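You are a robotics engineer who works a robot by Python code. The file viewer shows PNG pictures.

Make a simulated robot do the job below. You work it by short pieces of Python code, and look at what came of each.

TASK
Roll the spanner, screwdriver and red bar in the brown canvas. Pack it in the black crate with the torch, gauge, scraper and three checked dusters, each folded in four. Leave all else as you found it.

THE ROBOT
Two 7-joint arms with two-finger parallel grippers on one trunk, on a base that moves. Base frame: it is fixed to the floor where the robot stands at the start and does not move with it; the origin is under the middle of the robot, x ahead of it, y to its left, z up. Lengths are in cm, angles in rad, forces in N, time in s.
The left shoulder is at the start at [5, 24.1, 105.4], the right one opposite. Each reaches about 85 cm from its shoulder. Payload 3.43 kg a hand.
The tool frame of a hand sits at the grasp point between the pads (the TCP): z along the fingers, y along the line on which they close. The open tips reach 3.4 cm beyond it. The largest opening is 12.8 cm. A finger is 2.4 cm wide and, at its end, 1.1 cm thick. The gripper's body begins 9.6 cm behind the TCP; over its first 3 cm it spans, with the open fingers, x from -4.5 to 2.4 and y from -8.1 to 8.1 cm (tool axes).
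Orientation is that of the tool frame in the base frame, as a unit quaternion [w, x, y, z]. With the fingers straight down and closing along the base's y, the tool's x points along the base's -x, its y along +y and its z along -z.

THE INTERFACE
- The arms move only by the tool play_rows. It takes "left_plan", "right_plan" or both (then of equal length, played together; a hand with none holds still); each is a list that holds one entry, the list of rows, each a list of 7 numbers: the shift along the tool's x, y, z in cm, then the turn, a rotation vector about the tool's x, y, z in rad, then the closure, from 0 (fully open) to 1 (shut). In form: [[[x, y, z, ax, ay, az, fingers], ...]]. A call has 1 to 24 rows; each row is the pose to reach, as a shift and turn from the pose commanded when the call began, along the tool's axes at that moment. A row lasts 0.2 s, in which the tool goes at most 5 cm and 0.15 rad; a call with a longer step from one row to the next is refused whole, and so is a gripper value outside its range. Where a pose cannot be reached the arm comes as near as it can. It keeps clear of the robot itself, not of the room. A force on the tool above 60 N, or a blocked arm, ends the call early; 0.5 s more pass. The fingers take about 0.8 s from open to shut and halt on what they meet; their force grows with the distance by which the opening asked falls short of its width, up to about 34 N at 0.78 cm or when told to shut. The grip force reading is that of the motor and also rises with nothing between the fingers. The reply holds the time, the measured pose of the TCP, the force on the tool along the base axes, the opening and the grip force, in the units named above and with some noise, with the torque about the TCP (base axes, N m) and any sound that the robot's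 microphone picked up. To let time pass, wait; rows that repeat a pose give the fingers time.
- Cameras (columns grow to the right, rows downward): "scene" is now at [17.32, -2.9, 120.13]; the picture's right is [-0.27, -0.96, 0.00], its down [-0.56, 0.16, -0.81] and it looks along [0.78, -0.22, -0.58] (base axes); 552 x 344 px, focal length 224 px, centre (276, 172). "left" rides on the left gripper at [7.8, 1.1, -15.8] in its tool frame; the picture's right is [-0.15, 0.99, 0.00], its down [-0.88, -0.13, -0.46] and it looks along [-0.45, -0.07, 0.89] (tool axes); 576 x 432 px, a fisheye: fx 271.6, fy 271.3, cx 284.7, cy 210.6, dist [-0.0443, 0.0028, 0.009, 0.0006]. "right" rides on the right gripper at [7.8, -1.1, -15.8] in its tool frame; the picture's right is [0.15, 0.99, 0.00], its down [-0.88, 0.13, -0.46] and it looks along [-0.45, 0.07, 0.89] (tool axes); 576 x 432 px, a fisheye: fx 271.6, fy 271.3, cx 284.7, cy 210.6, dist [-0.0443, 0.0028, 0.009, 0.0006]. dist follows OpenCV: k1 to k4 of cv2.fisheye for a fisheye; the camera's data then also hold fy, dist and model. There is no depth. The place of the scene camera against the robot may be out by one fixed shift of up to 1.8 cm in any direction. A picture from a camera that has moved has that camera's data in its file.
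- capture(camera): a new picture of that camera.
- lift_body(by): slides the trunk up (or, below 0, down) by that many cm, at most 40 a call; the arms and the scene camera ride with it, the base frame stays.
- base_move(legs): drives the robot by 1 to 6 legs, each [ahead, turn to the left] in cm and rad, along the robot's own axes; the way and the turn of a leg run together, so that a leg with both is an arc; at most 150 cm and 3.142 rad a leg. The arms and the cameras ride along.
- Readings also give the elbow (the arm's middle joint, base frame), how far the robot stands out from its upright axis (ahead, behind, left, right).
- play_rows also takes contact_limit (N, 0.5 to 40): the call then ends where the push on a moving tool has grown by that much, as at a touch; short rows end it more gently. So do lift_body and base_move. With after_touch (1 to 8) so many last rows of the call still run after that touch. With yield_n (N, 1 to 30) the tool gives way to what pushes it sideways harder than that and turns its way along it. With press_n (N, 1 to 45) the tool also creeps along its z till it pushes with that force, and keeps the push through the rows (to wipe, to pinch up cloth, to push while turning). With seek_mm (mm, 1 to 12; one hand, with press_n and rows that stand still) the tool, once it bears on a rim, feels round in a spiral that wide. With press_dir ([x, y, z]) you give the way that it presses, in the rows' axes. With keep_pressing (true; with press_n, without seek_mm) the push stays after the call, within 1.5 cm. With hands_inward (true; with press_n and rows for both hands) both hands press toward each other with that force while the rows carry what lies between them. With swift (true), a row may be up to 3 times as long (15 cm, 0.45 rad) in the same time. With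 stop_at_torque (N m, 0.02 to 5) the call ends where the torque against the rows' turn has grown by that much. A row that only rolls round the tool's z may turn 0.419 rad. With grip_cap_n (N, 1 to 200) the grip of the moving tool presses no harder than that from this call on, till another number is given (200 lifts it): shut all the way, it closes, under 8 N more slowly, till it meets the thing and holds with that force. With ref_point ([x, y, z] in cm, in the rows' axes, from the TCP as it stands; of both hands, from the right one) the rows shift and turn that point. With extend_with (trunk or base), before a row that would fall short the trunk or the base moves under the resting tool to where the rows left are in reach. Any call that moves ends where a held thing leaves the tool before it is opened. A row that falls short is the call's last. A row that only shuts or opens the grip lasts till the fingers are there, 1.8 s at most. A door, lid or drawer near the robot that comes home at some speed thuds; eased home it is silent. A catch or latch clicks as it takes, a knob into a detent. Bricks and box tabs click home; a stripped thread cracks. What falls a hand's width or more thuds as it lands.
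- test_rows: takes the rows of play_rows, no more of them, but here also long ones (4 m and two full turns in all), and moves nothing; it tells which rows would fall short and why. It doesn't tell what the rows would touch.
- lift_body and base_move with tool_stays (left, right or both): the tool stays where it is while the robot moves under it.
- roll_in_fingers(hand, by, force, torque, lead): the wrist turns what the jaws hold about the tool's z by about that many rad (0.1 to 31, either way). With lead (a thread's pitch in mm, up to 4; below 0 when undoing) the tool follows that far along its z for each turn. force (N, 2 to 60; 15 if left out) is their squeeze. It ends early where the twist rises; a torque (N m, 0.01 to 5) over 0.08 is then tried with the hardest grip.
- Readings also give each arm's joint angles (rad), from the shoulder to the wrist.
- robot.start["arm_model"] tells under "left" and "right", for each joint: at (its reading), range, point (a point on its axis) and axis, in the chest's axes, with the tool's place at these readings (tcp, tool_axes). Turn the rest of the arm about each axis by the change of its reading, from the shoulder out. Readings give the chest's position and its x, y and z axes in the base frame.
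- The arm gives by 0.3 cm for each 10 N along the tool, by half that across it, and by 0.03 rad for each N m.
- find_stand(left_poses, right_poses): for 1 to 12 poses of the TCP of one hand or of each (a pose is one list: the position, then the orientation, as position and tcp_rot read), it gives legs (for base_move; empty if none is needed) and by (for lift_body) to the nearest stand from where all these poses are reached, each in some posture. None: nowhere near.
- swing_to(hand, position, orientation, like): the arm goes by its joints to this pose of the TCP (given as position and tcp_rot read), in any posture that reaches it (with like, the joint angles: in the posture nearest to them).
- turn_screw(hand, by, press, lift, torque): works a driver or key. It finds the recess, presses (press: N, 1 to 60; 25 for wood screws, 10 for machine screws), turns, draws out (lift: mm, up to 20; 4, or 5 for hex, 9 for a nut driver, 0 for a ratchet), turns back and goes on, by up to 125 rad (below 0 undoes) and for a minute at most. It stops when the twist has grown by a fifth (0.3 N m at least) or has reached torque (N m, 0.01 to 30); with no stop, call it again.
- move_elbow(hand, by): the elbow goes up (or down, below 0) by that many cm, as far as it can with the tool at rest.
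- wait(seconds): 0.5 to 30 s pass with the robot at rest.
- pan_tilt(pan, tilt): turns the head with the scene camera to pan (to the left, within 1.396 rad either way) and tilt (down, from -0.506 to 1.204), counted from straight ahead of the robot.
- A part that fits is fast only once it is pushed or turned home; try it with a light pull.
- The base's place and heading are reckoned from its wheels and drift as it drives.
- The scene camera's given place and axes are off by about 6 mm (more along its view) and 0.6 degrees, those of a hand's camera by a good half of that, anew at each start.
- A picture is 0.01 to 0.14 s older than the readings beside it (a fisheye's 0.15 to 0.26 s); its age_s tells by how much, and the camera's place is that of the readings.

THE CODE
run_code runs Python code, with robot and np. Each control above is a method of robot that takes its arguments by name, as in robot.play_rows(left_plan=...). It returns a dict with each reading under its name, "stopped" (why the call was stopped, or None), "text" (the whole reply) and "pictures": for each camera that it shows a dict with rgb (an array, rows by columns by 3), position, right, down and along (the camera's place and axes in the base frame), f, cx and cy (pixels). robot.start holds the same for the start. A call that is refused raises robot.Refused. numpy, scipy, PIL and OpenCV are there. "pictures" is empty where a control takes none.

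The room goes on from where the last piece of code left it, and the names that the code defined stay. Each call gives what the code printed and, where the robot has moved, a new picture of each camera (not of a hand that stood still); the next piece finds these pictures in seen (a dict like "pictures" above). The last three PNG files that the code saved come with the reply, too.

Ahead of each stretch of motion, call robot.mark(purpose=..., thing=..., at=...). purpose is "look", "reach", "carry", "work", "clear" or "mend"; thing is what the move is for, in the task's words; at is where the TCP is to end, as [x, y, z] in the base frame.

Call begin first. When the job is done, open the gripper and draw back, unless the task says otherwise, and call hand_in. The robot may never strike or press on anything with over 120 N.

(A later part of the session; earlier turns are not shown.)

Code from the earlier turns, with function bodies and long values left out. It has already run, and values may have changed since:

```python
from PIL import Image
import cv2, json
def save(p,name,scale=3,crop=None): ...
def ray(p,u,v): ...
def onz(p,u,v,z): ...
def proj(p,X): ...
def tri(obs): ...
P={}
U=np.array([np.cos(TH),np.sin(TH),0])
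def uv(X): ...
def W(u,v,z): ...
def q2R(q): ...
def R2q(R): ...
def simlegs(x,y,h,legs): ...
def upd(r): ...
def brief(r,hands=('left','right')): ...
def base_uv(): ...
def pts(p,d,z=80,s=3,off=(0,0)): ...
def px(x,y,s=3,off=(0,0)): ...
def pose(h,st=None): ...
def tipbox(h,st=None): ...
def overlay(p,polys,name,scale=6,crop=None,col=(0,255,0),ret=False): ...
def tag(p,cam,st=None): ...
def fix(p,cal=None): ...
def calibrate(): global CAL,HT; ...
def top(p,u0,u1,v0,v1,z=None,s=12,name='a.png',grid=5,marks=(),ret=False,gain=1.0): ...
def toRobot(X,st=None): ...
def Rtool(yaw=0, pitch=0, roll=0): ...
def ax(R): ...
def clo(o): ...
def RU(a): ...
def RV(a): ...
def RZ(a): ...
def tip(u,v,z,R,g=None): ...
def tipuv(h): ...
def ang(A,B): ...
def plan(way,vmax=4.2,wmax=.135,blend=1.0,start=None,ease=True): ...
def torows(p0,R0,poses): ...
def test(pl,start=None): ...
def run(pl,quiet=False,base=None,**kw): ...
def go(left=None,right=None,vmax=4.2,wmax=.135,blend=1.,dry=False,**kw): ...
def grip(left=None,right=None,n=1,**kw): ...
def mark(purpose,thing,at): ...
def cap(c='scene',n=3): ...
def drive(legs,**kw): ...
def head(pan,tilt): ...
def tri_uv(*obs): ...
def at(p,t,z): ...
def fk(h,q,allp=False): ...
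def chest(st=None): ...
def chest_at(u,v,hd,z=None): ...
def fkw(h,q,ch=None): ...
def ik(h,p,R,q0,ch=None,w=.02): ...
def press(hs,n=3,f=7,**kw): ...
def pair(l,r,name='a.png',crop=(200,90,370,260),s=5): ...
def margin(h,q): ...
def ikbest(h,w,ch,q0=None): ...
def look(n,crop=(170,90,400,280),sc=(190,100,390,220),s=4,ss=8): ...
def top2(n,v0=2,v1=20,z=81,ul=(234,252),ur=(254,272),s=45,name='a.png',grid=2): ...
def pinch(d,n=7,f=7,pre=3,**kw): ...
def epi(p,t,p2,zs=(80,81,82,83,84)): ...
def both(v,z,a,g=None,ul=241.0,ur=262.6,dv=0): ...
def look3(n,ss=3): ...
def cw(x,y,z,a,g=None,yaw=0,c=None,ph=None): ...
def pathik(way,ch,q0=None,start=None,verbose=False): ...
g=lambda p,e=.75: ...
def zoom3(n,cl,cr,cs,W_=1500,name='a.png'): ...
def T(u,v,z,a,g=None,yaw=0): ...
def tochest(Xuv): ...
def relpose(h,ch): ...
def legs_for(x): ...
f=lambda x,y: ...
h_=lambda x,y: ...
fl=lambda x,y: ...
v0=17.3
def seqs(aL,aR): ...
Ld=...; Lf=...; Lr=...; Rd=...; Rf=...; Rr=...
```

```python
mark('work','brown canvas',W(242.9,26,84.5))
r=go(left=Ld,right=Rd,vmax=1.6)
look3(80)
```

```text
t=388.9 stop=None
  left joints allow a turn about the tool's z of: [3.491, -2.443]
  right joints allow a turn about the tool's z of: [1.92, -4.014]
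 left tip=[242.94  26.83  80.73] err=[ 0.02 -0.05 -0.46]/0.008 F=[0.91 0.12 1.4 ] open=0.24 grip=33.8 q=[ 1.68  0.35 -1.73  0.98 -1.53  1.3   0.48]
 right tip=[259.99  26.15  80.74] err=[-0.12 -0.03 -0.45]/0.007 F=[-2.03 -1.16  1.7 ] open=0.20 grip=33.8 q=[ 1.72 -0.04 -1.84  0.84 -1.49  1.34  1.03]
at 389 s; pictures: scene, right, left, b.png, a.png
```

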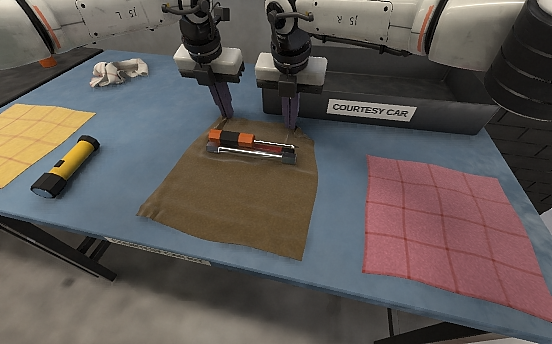

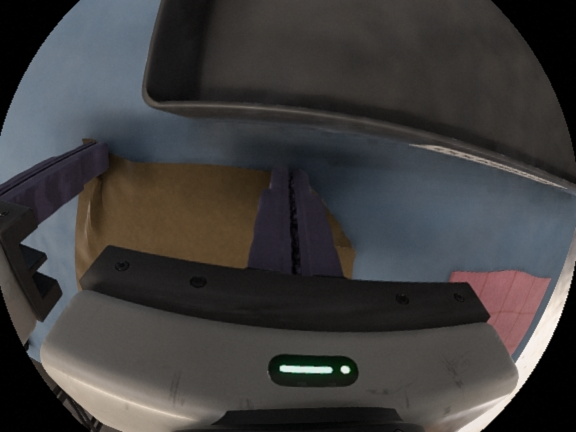

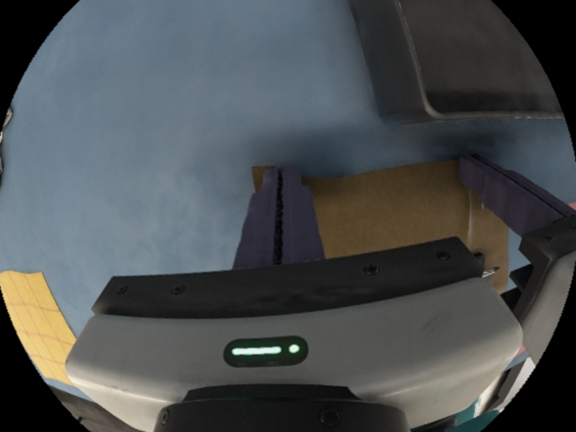

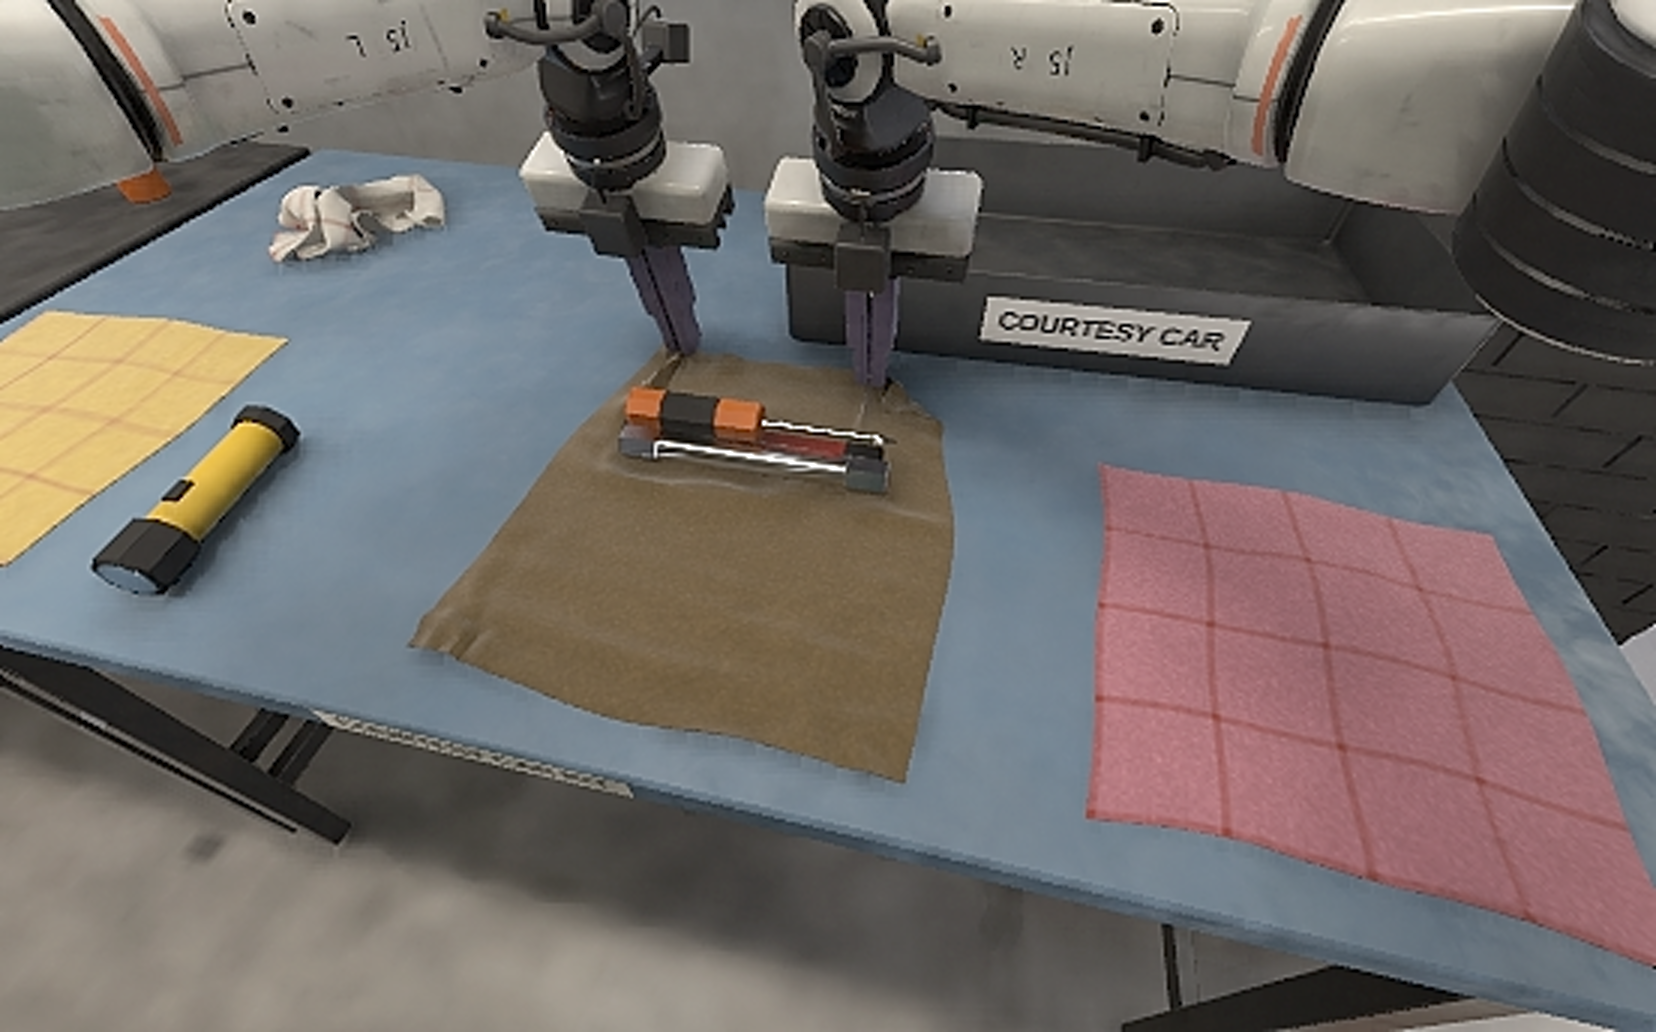

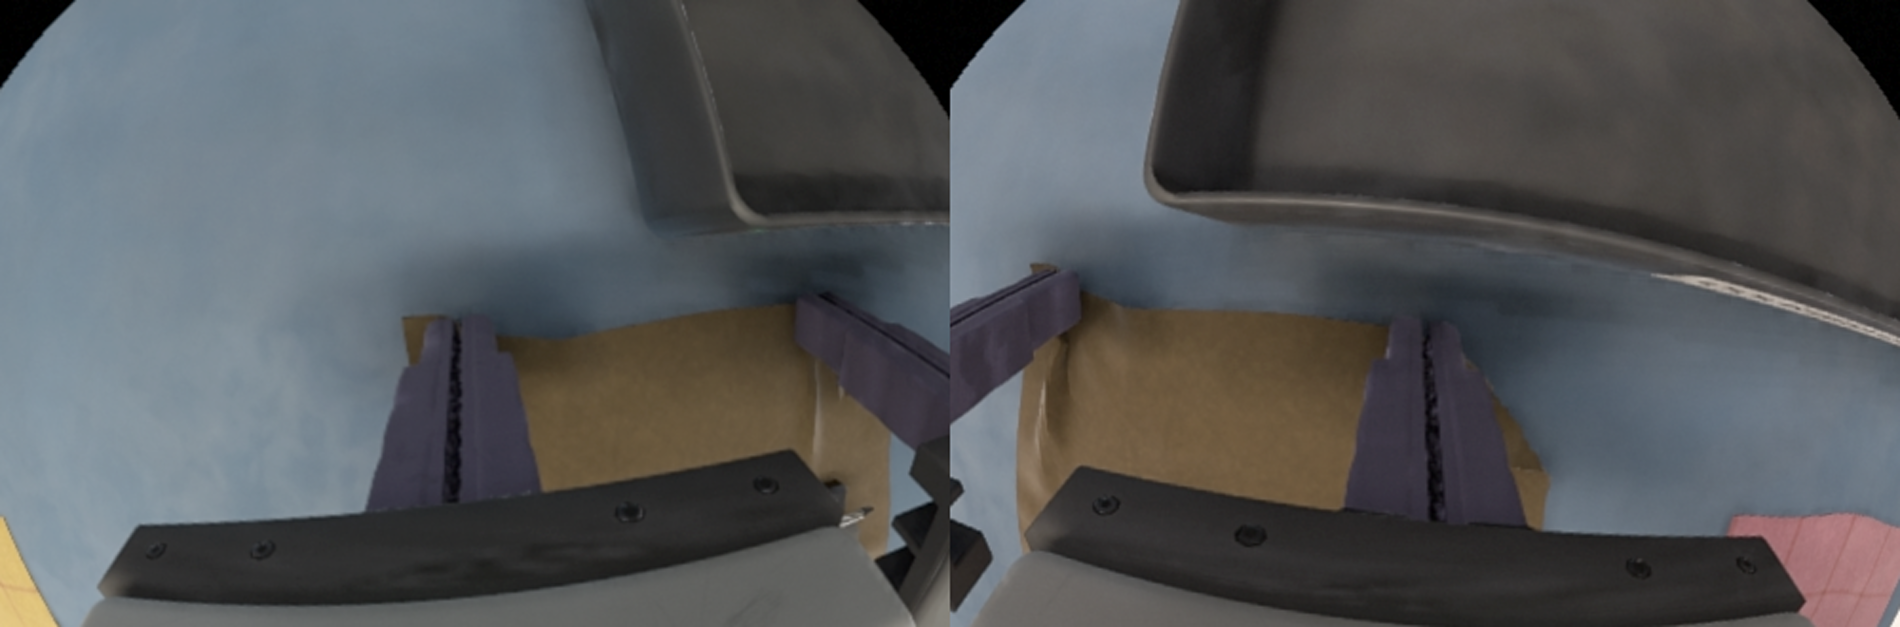

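```python
s0=P['s79'];s1=P['s80']
for nm,a,b,z in (('spL',(545,622),(637,456),80.2),('spR',(826,686),(865,493),80.2),('hdl',(552,540),(645,390),84.3)):
    print(nm,np.round(at(s0,px(*a,3,(0,0)),z),2),np.round(at(s1,px(*b,3,(0,0)),z),2))
for nm,b in (('nl',(410,645)),('nr',(905,782)),('mid',(620,722))):
    print(nm,np.round(at(s1,px(*b,3,(0,0)),80.1),2))
save(g(s1,.7),'a.png',8,(170,100,340,200))
```

```text
spL [244.79  -2.01  80.2 ] [244.41  12.92  80.2 ]
spR [262.49  -2.45  80.2 ] [261.89  12.91  80.2 ]
hdl [244.94   1.21  84.3 ] [244.76  15.76  84.3 ]
nl [237.67  -5.16  80.1 ]
nr [267.63  -6.77  80.1 ]
mid [251.88  -6.93  80.1 ]
at 389 s; pictures: a.png
```

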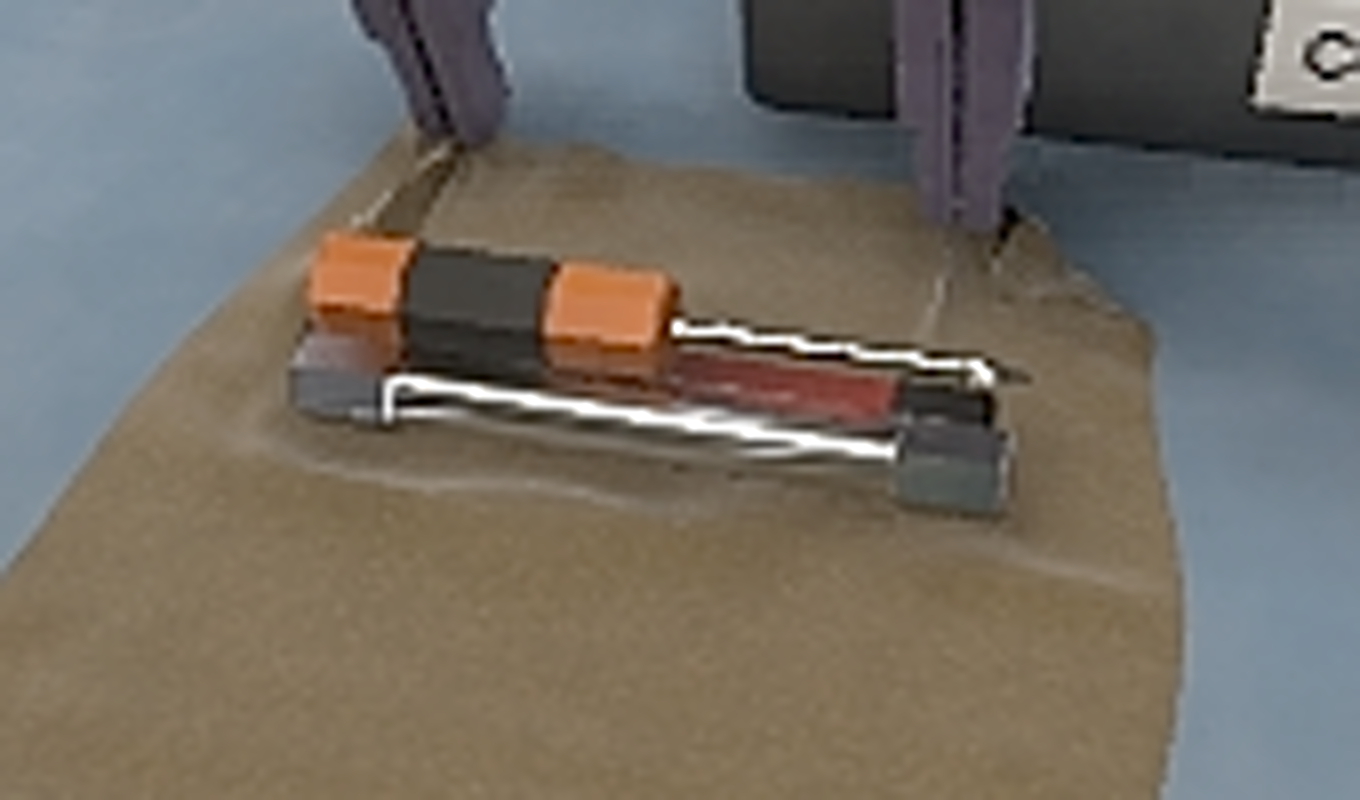

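```python
v0=17.15
Ld,Rd,Lf,Rf,Lr,Rr=seqs(1.1,1.2)
print(go(left=Lf,right=Rf,vmax=1.8,wmax=.1,blend=.7,dry=True))
mark('work','brown canvas',W(242.9,11,86.2))
r=go(left=Lf,right=Rf,vmax=1.8,wmax=.1,blend=.7)
look3(81)
```

```text
14 rows; left hand would fall short: row 13, 14 (row 13: joint 5 at its end (1 is at the shoulder); short by 0.5 cm and 0.017 rad; another posture of the arm reaches the last pose; with extend_with the robot looks for a place from which the rows are in reach)
{'stopped': None, 'text': 'left hand would fall short: row 13, 14 (row 13: joint 5 at its end (1 is at the shoulder); short by 0.5 cm and 0.017 rad; another posture of the arm reaches the last pose; with extend_with the robot looks for a place from which the rows are in reach)', 'left hand would fall short': 'row 13, 14 (row 13: joint 5 at its end (1 is at the shoulder); short by 0.5 cm and 0.017 rad; another posture of the arm reaches the last pose; with extend_with the robot looks for a place from which the rows are in reach)', 'pictures': {}}
t=391.9 stop=None
  left hand out of reach, approached as far as the arm can: row 13 (row 13: joint 5 at its end (1 is at the shoulder); short by 0.5 cm and 0.017 rad)
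  left joints allow a turn about the tool's z of: [4.538, -1.92]
  right joints allow a turn about the tool's z of: [1.047, -0.349]
 left tip=[242.94  14.4   85.38] err=[0.04 0.51 0.8 ]/0.038 F=[ 0.16 -1.32  1.3 ] open=0.24 grip=34.0 q=[ 1.57  1.03 -1.84  2.36 -2.86  1.15  1.56]
 right tip=[260.16  14.01  84.83] err=[0.05 0.29 0.4 ]/0.021 F=[-1.67 -0.07  1.1 ] open=0.20 grip=34.1 q=[ 1.97 -0.21 -2.19  1.95 -2.3   1.65  2.48]
at 392 s; pictures: scene, right, left, b.png, a.png
```

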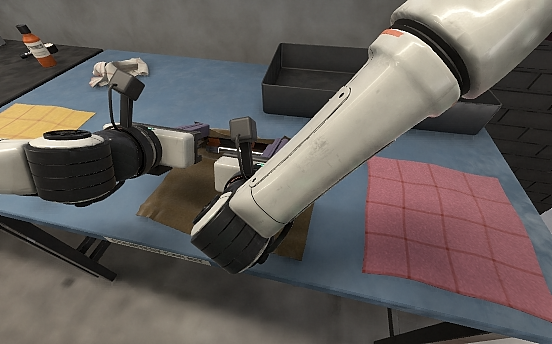

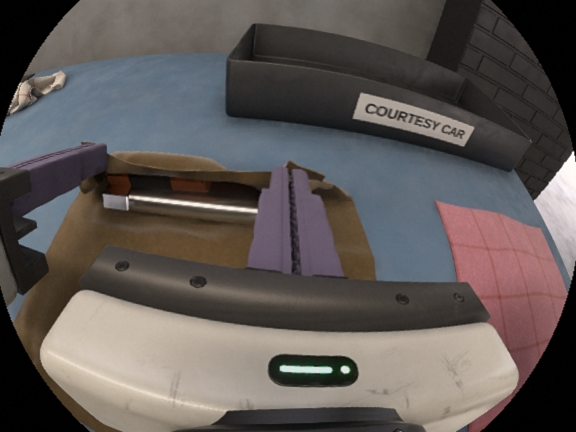

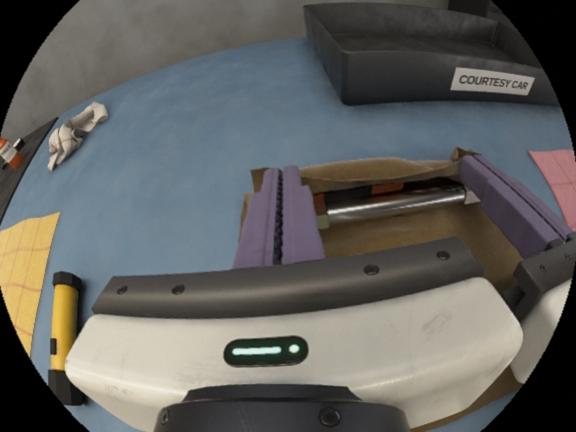

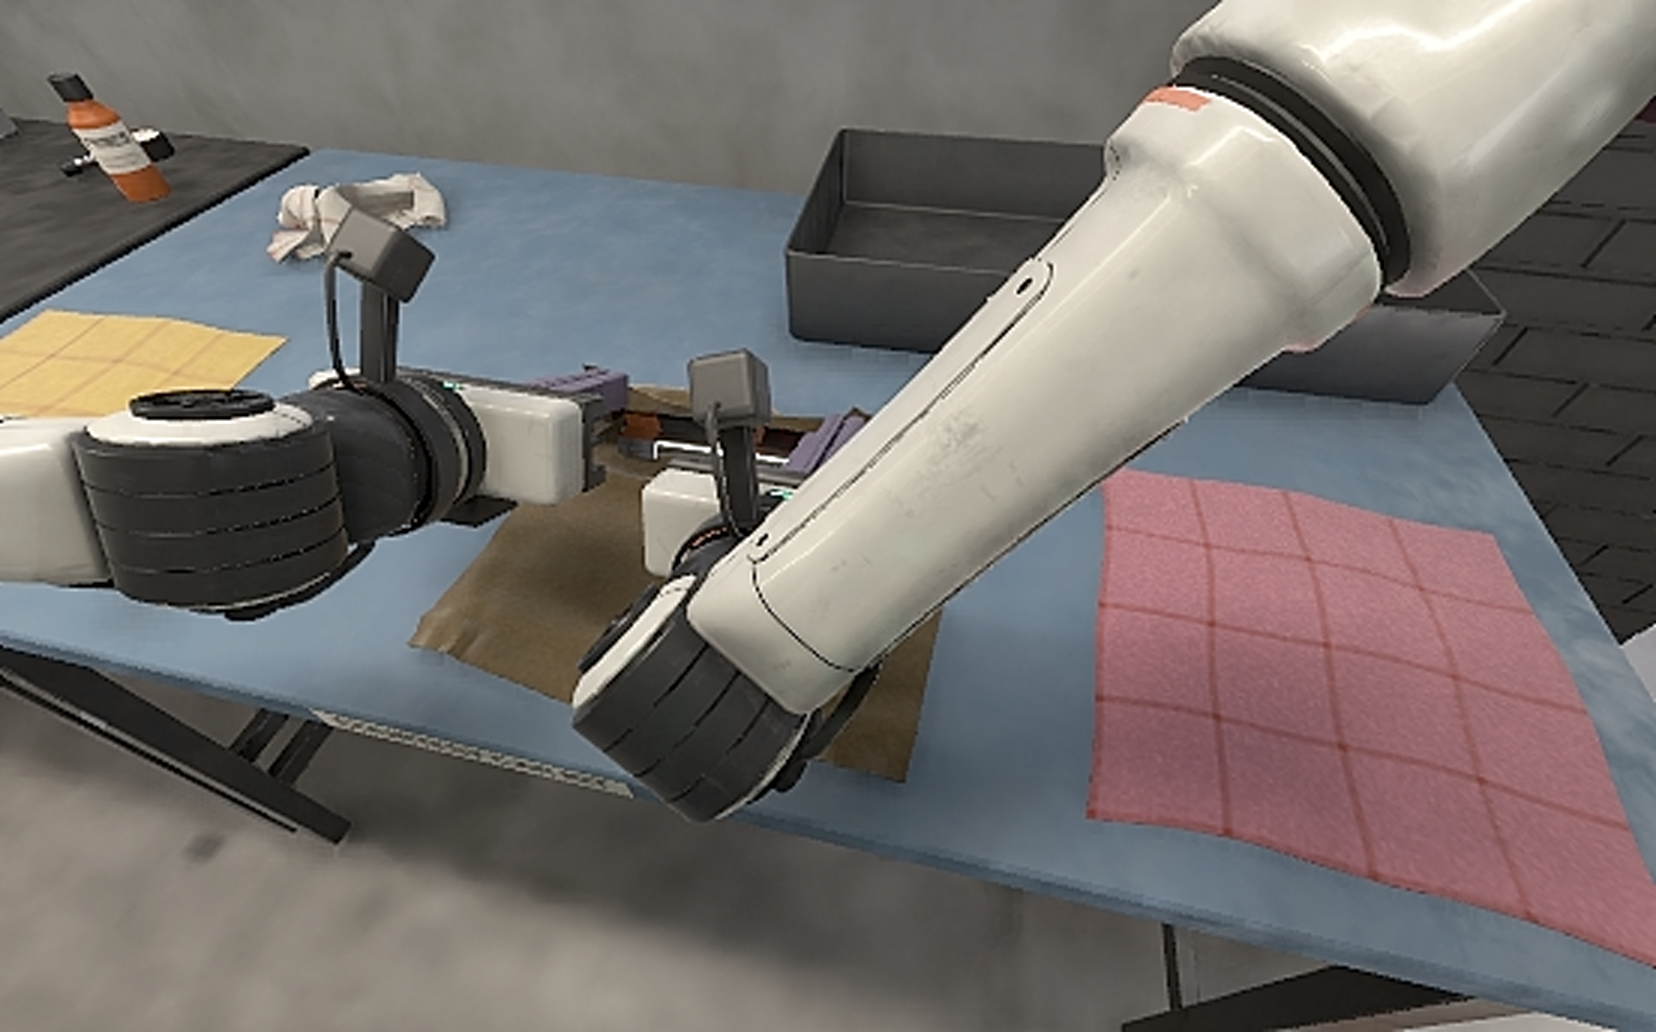

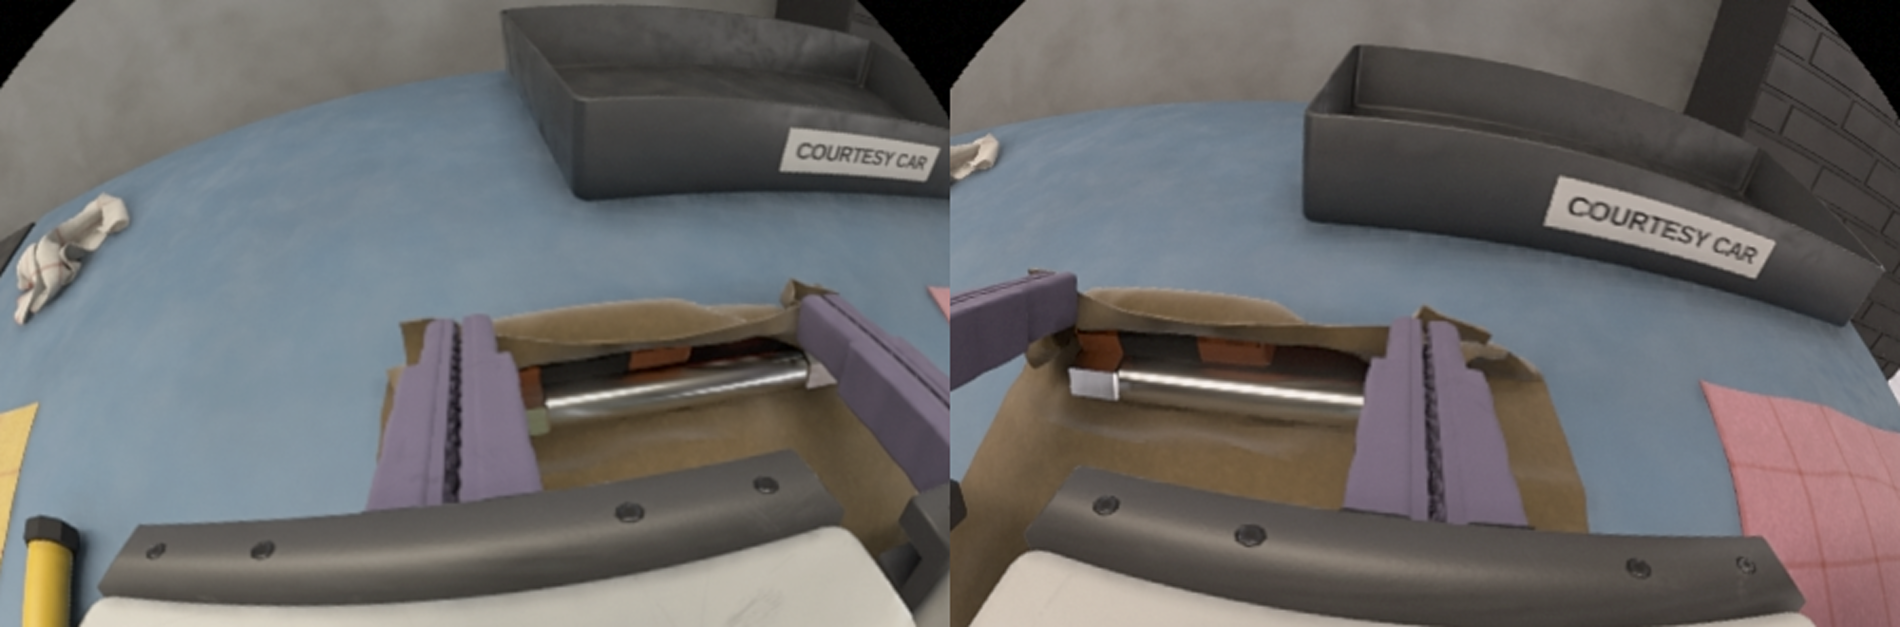

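```python
a=cv2.resize(g(P['l81'],.65)[130:250,220:500],None,fx=6,fy=6,interpolation=cv2.INTER_CUBIC)
b=cv2.resize(g(P['r81'],.65)[130:250,80:360],None,fx=6,fy=6,interpolation=cv2.INTER_CUBIC)
Image.fromarray(np.vstack([a,b])).save('a.png')
```

```text
at 392 s; pictures: a.png
```

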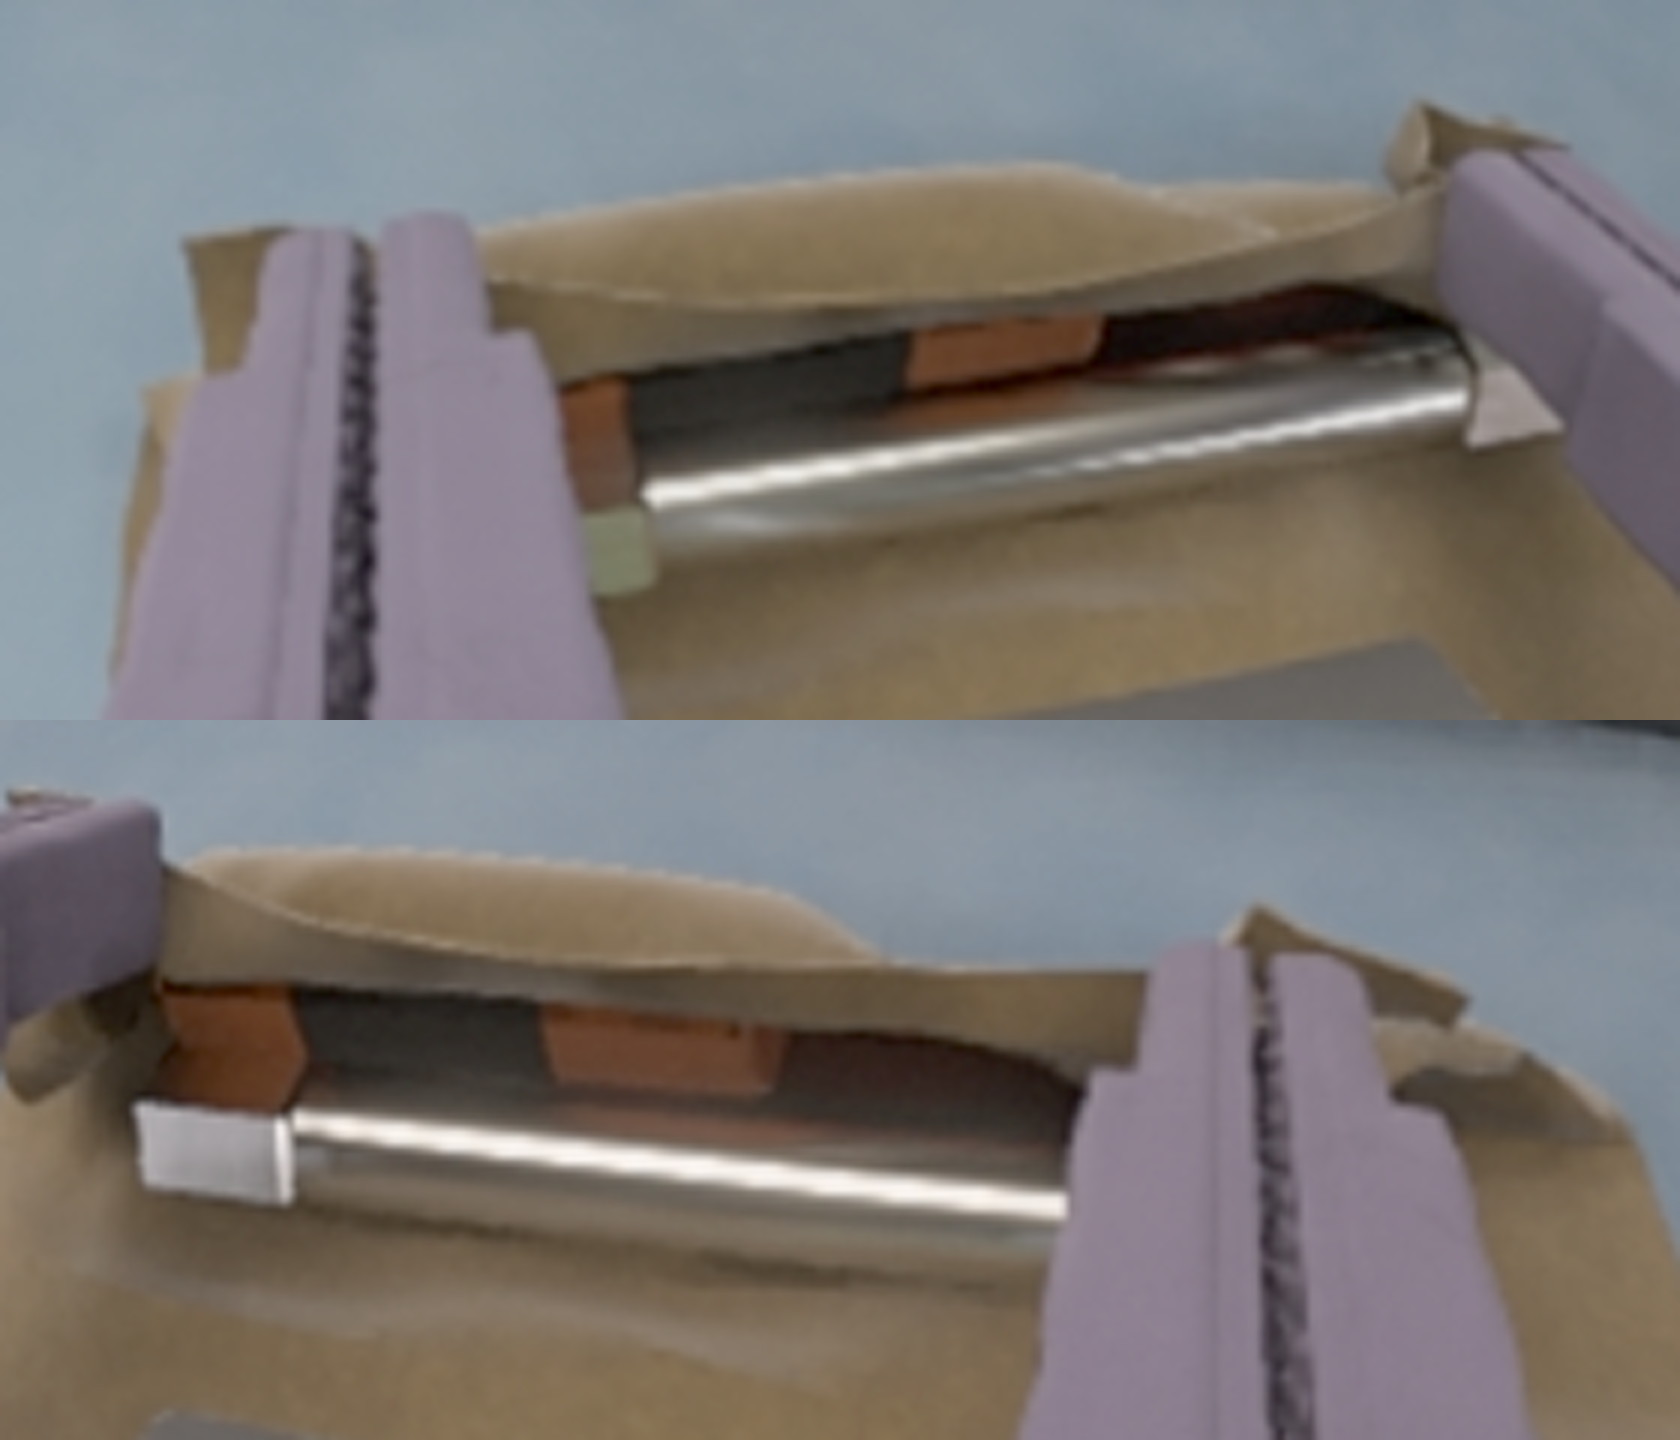

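```python
L1=[T(242.9,13.8,84.2,1.02)];R1=[T(260.1,13.0,83.6,1.17)]
t=go(left=L1,right=R1,vmax=1.0,dry=True)
if 'short' not in t['text']:
    mark('work','brown canvas',W(242.9,11,86))
    r=go(left=L1,right=R1,vmax=1.0)
    mark('clear','brown canvas',W(242,-3,89.4))
    r=grip(left=clo(2.6),right=clo(2.6))
    Lr=[T(242.9,10,83.9,.92),T(242.5,6,84.3,.6),T(241.6,-4,85,.05,clo(3.2))];Rr=[T(260.3,9.6,83.6,1.03),T(262,6,84.3,.6),T(264.3,-5,85,.05,clo(3.2))]
    t=go(left=Lr,right=Rr,vmax=2.6,dry=True)
    if 'short' not in t['text']: r=go(left=Lr,right=Rr,vmax=2.6)
    look3(82)
```

```text
4 rows; every row is in reach
t=393.0 stop=None
  left joints allow a turn about the tool's z of: [4.887, -2.094]
  right joints allow a turn about the tool's z of: [1.047, -0.349]
 left tip=[242.94  13.82  84.26] err=[0.05 0.02 0.05]/0.003 F=[-0.01 -2.02  2.  ] open=0.24 grip=33.7 q=[ 1.56  1.03 -1.84  2.35 -2.83  1.15  1.54]
 right tip=[260.09  13.01  83.68] err=[-0.02  0.01  0.06]/0.007 F=[-0.74  1.75 -0.6 ] open=0.20 grip=34.2 q=[ 1.94 -0.23 -2.2   1.96 -2.31  1.67  2.52]
t=398.2 stop=None
  left_mean force: [-0.93, -1.76, 1.23]
  right_mean force: [-0.36, 1.37, -0.91]
  left joints allow a turn about the tool's z of: [4.887, -2.094]
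  right joints allow a turn about the tool's z of: [1.047, -0.349]
 left tip=[242.93  13.81  84.26] err=[-0.01 -0.01  0.  ]/0.000 F=[-0.33 -2.03  1.1 ] open=2.64 grip=0.1 q=[ 1.56  1.03 -1.84  2.36 -2.83  1.15  1.54]
 right tip=[260.09  13.01  83.68] err=[0. 0. 0.]/0.000 F=[-0.82  1.09 -0.8 ] open=2.60 grip=0.0 q=[ 1.94 -0.23 -2.2   1.96 -2.31  1.67  2.52]
11 rows; every row is in reach
t=400.9 stop=None
  left joints allow a turn about the tool's z of: [4.014, -1.92]
  right joints allow a turn about the tool's z of: [2.094, -4.887]
 left tip=[241.52  -3.96  85.11] err=[-0.07  0.04  0.11]/0.006 F=[ 0.48 -0.15 -0.6 ] open=3.16 grip=0.1 q=[ 1.91  1.01 -1.7   2.21 -1.38  1.57  1.03]
 right tip=[264.32  -5.02  85.04] err=[ 0.03 -0.01  0.04]/0.005 F=[-3.61  0.29  1.2 ] open=3.20 grip=0.0 q=[ 1.89  0.25 -1.63  2.02 -1.32  1.47  1.91]
at 401 s; pictures: scene, right, left, b.png, a.png
```

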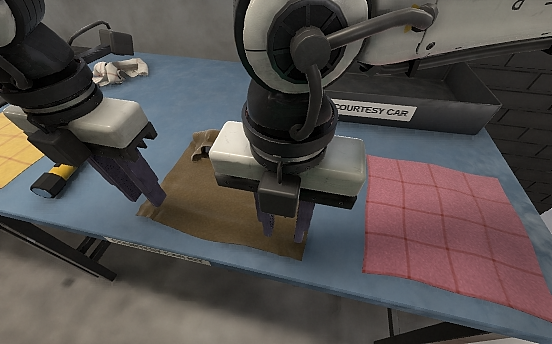

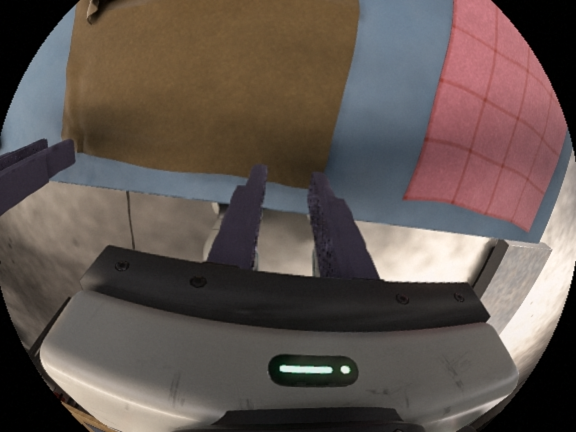

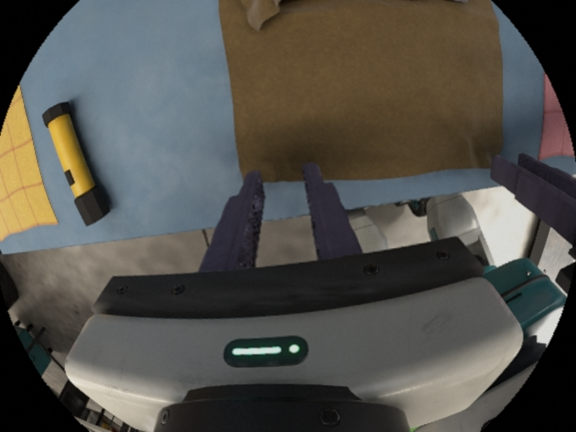

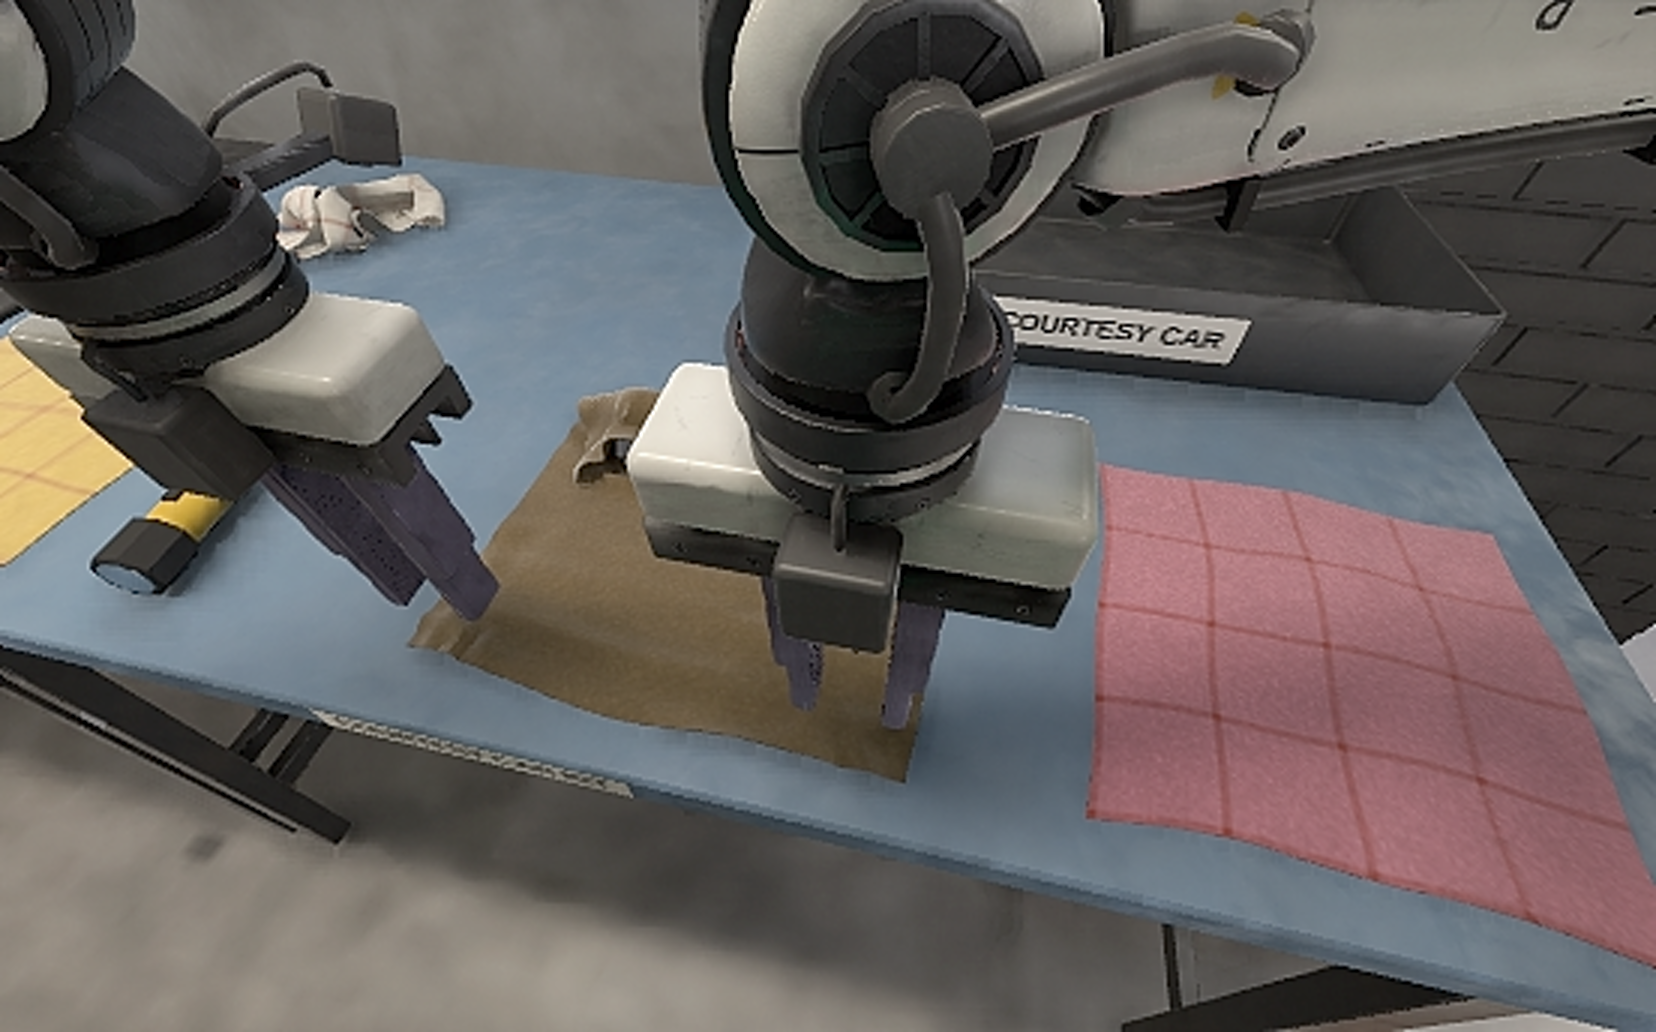

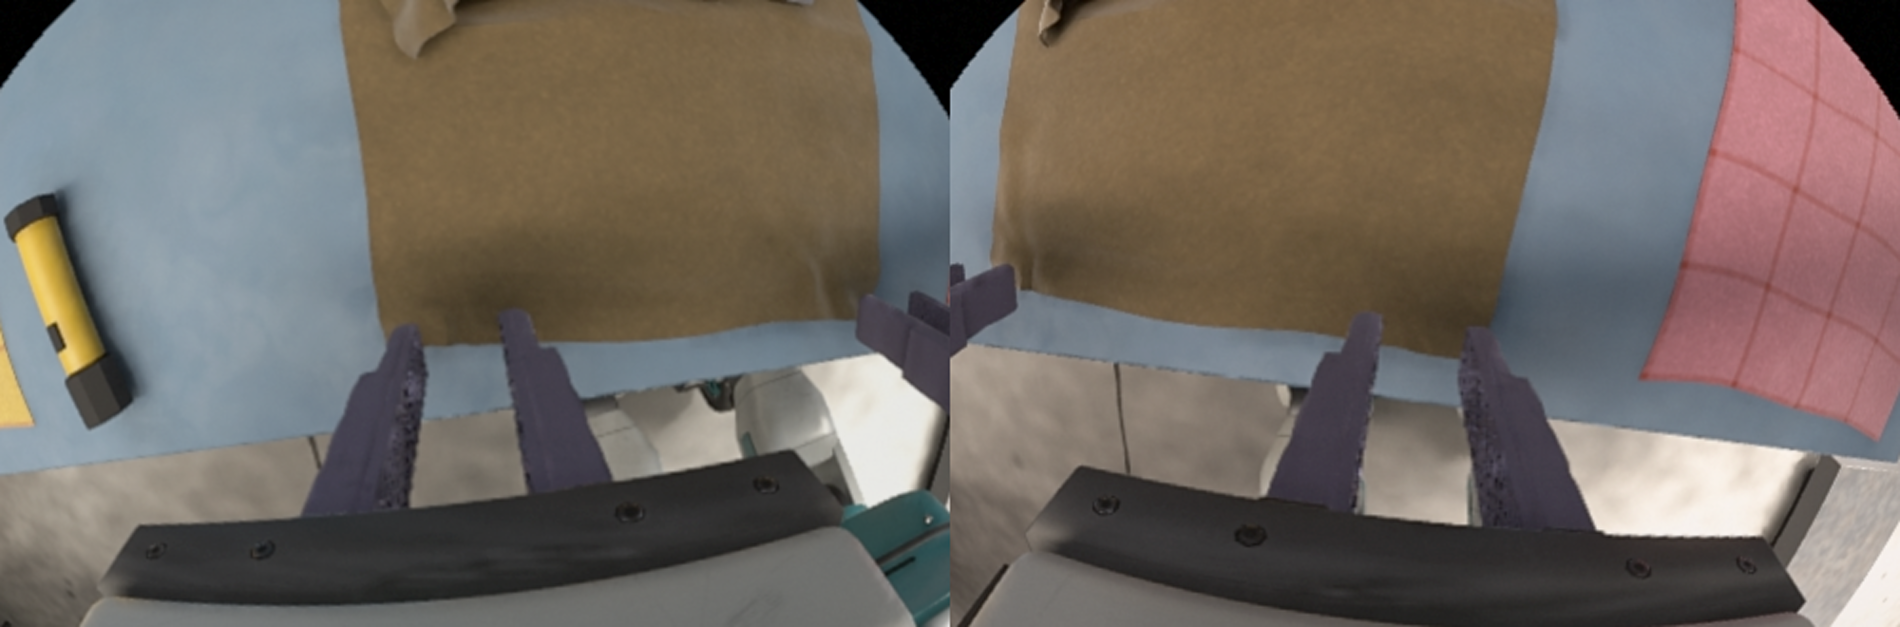

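```python
top2(82,-12,18,80.2,(234,256),(250,272),s=36)
a=cv2.resize(g(P['l82'],.65)[0:60,200:520],None,fx=5,fy=5,interpolation=cv2.INTER_CUBIC)
b=cv2.resize(g(P['r82'],.65)[0:60,60:380],None,fx=5,fy=5,interpolation=cv2.INTER_CUBIC)
Image.fromarray(np.vstack([a,b])).save('b.png')
```

```text
at 401 s; pictures: a.png, b.png
```

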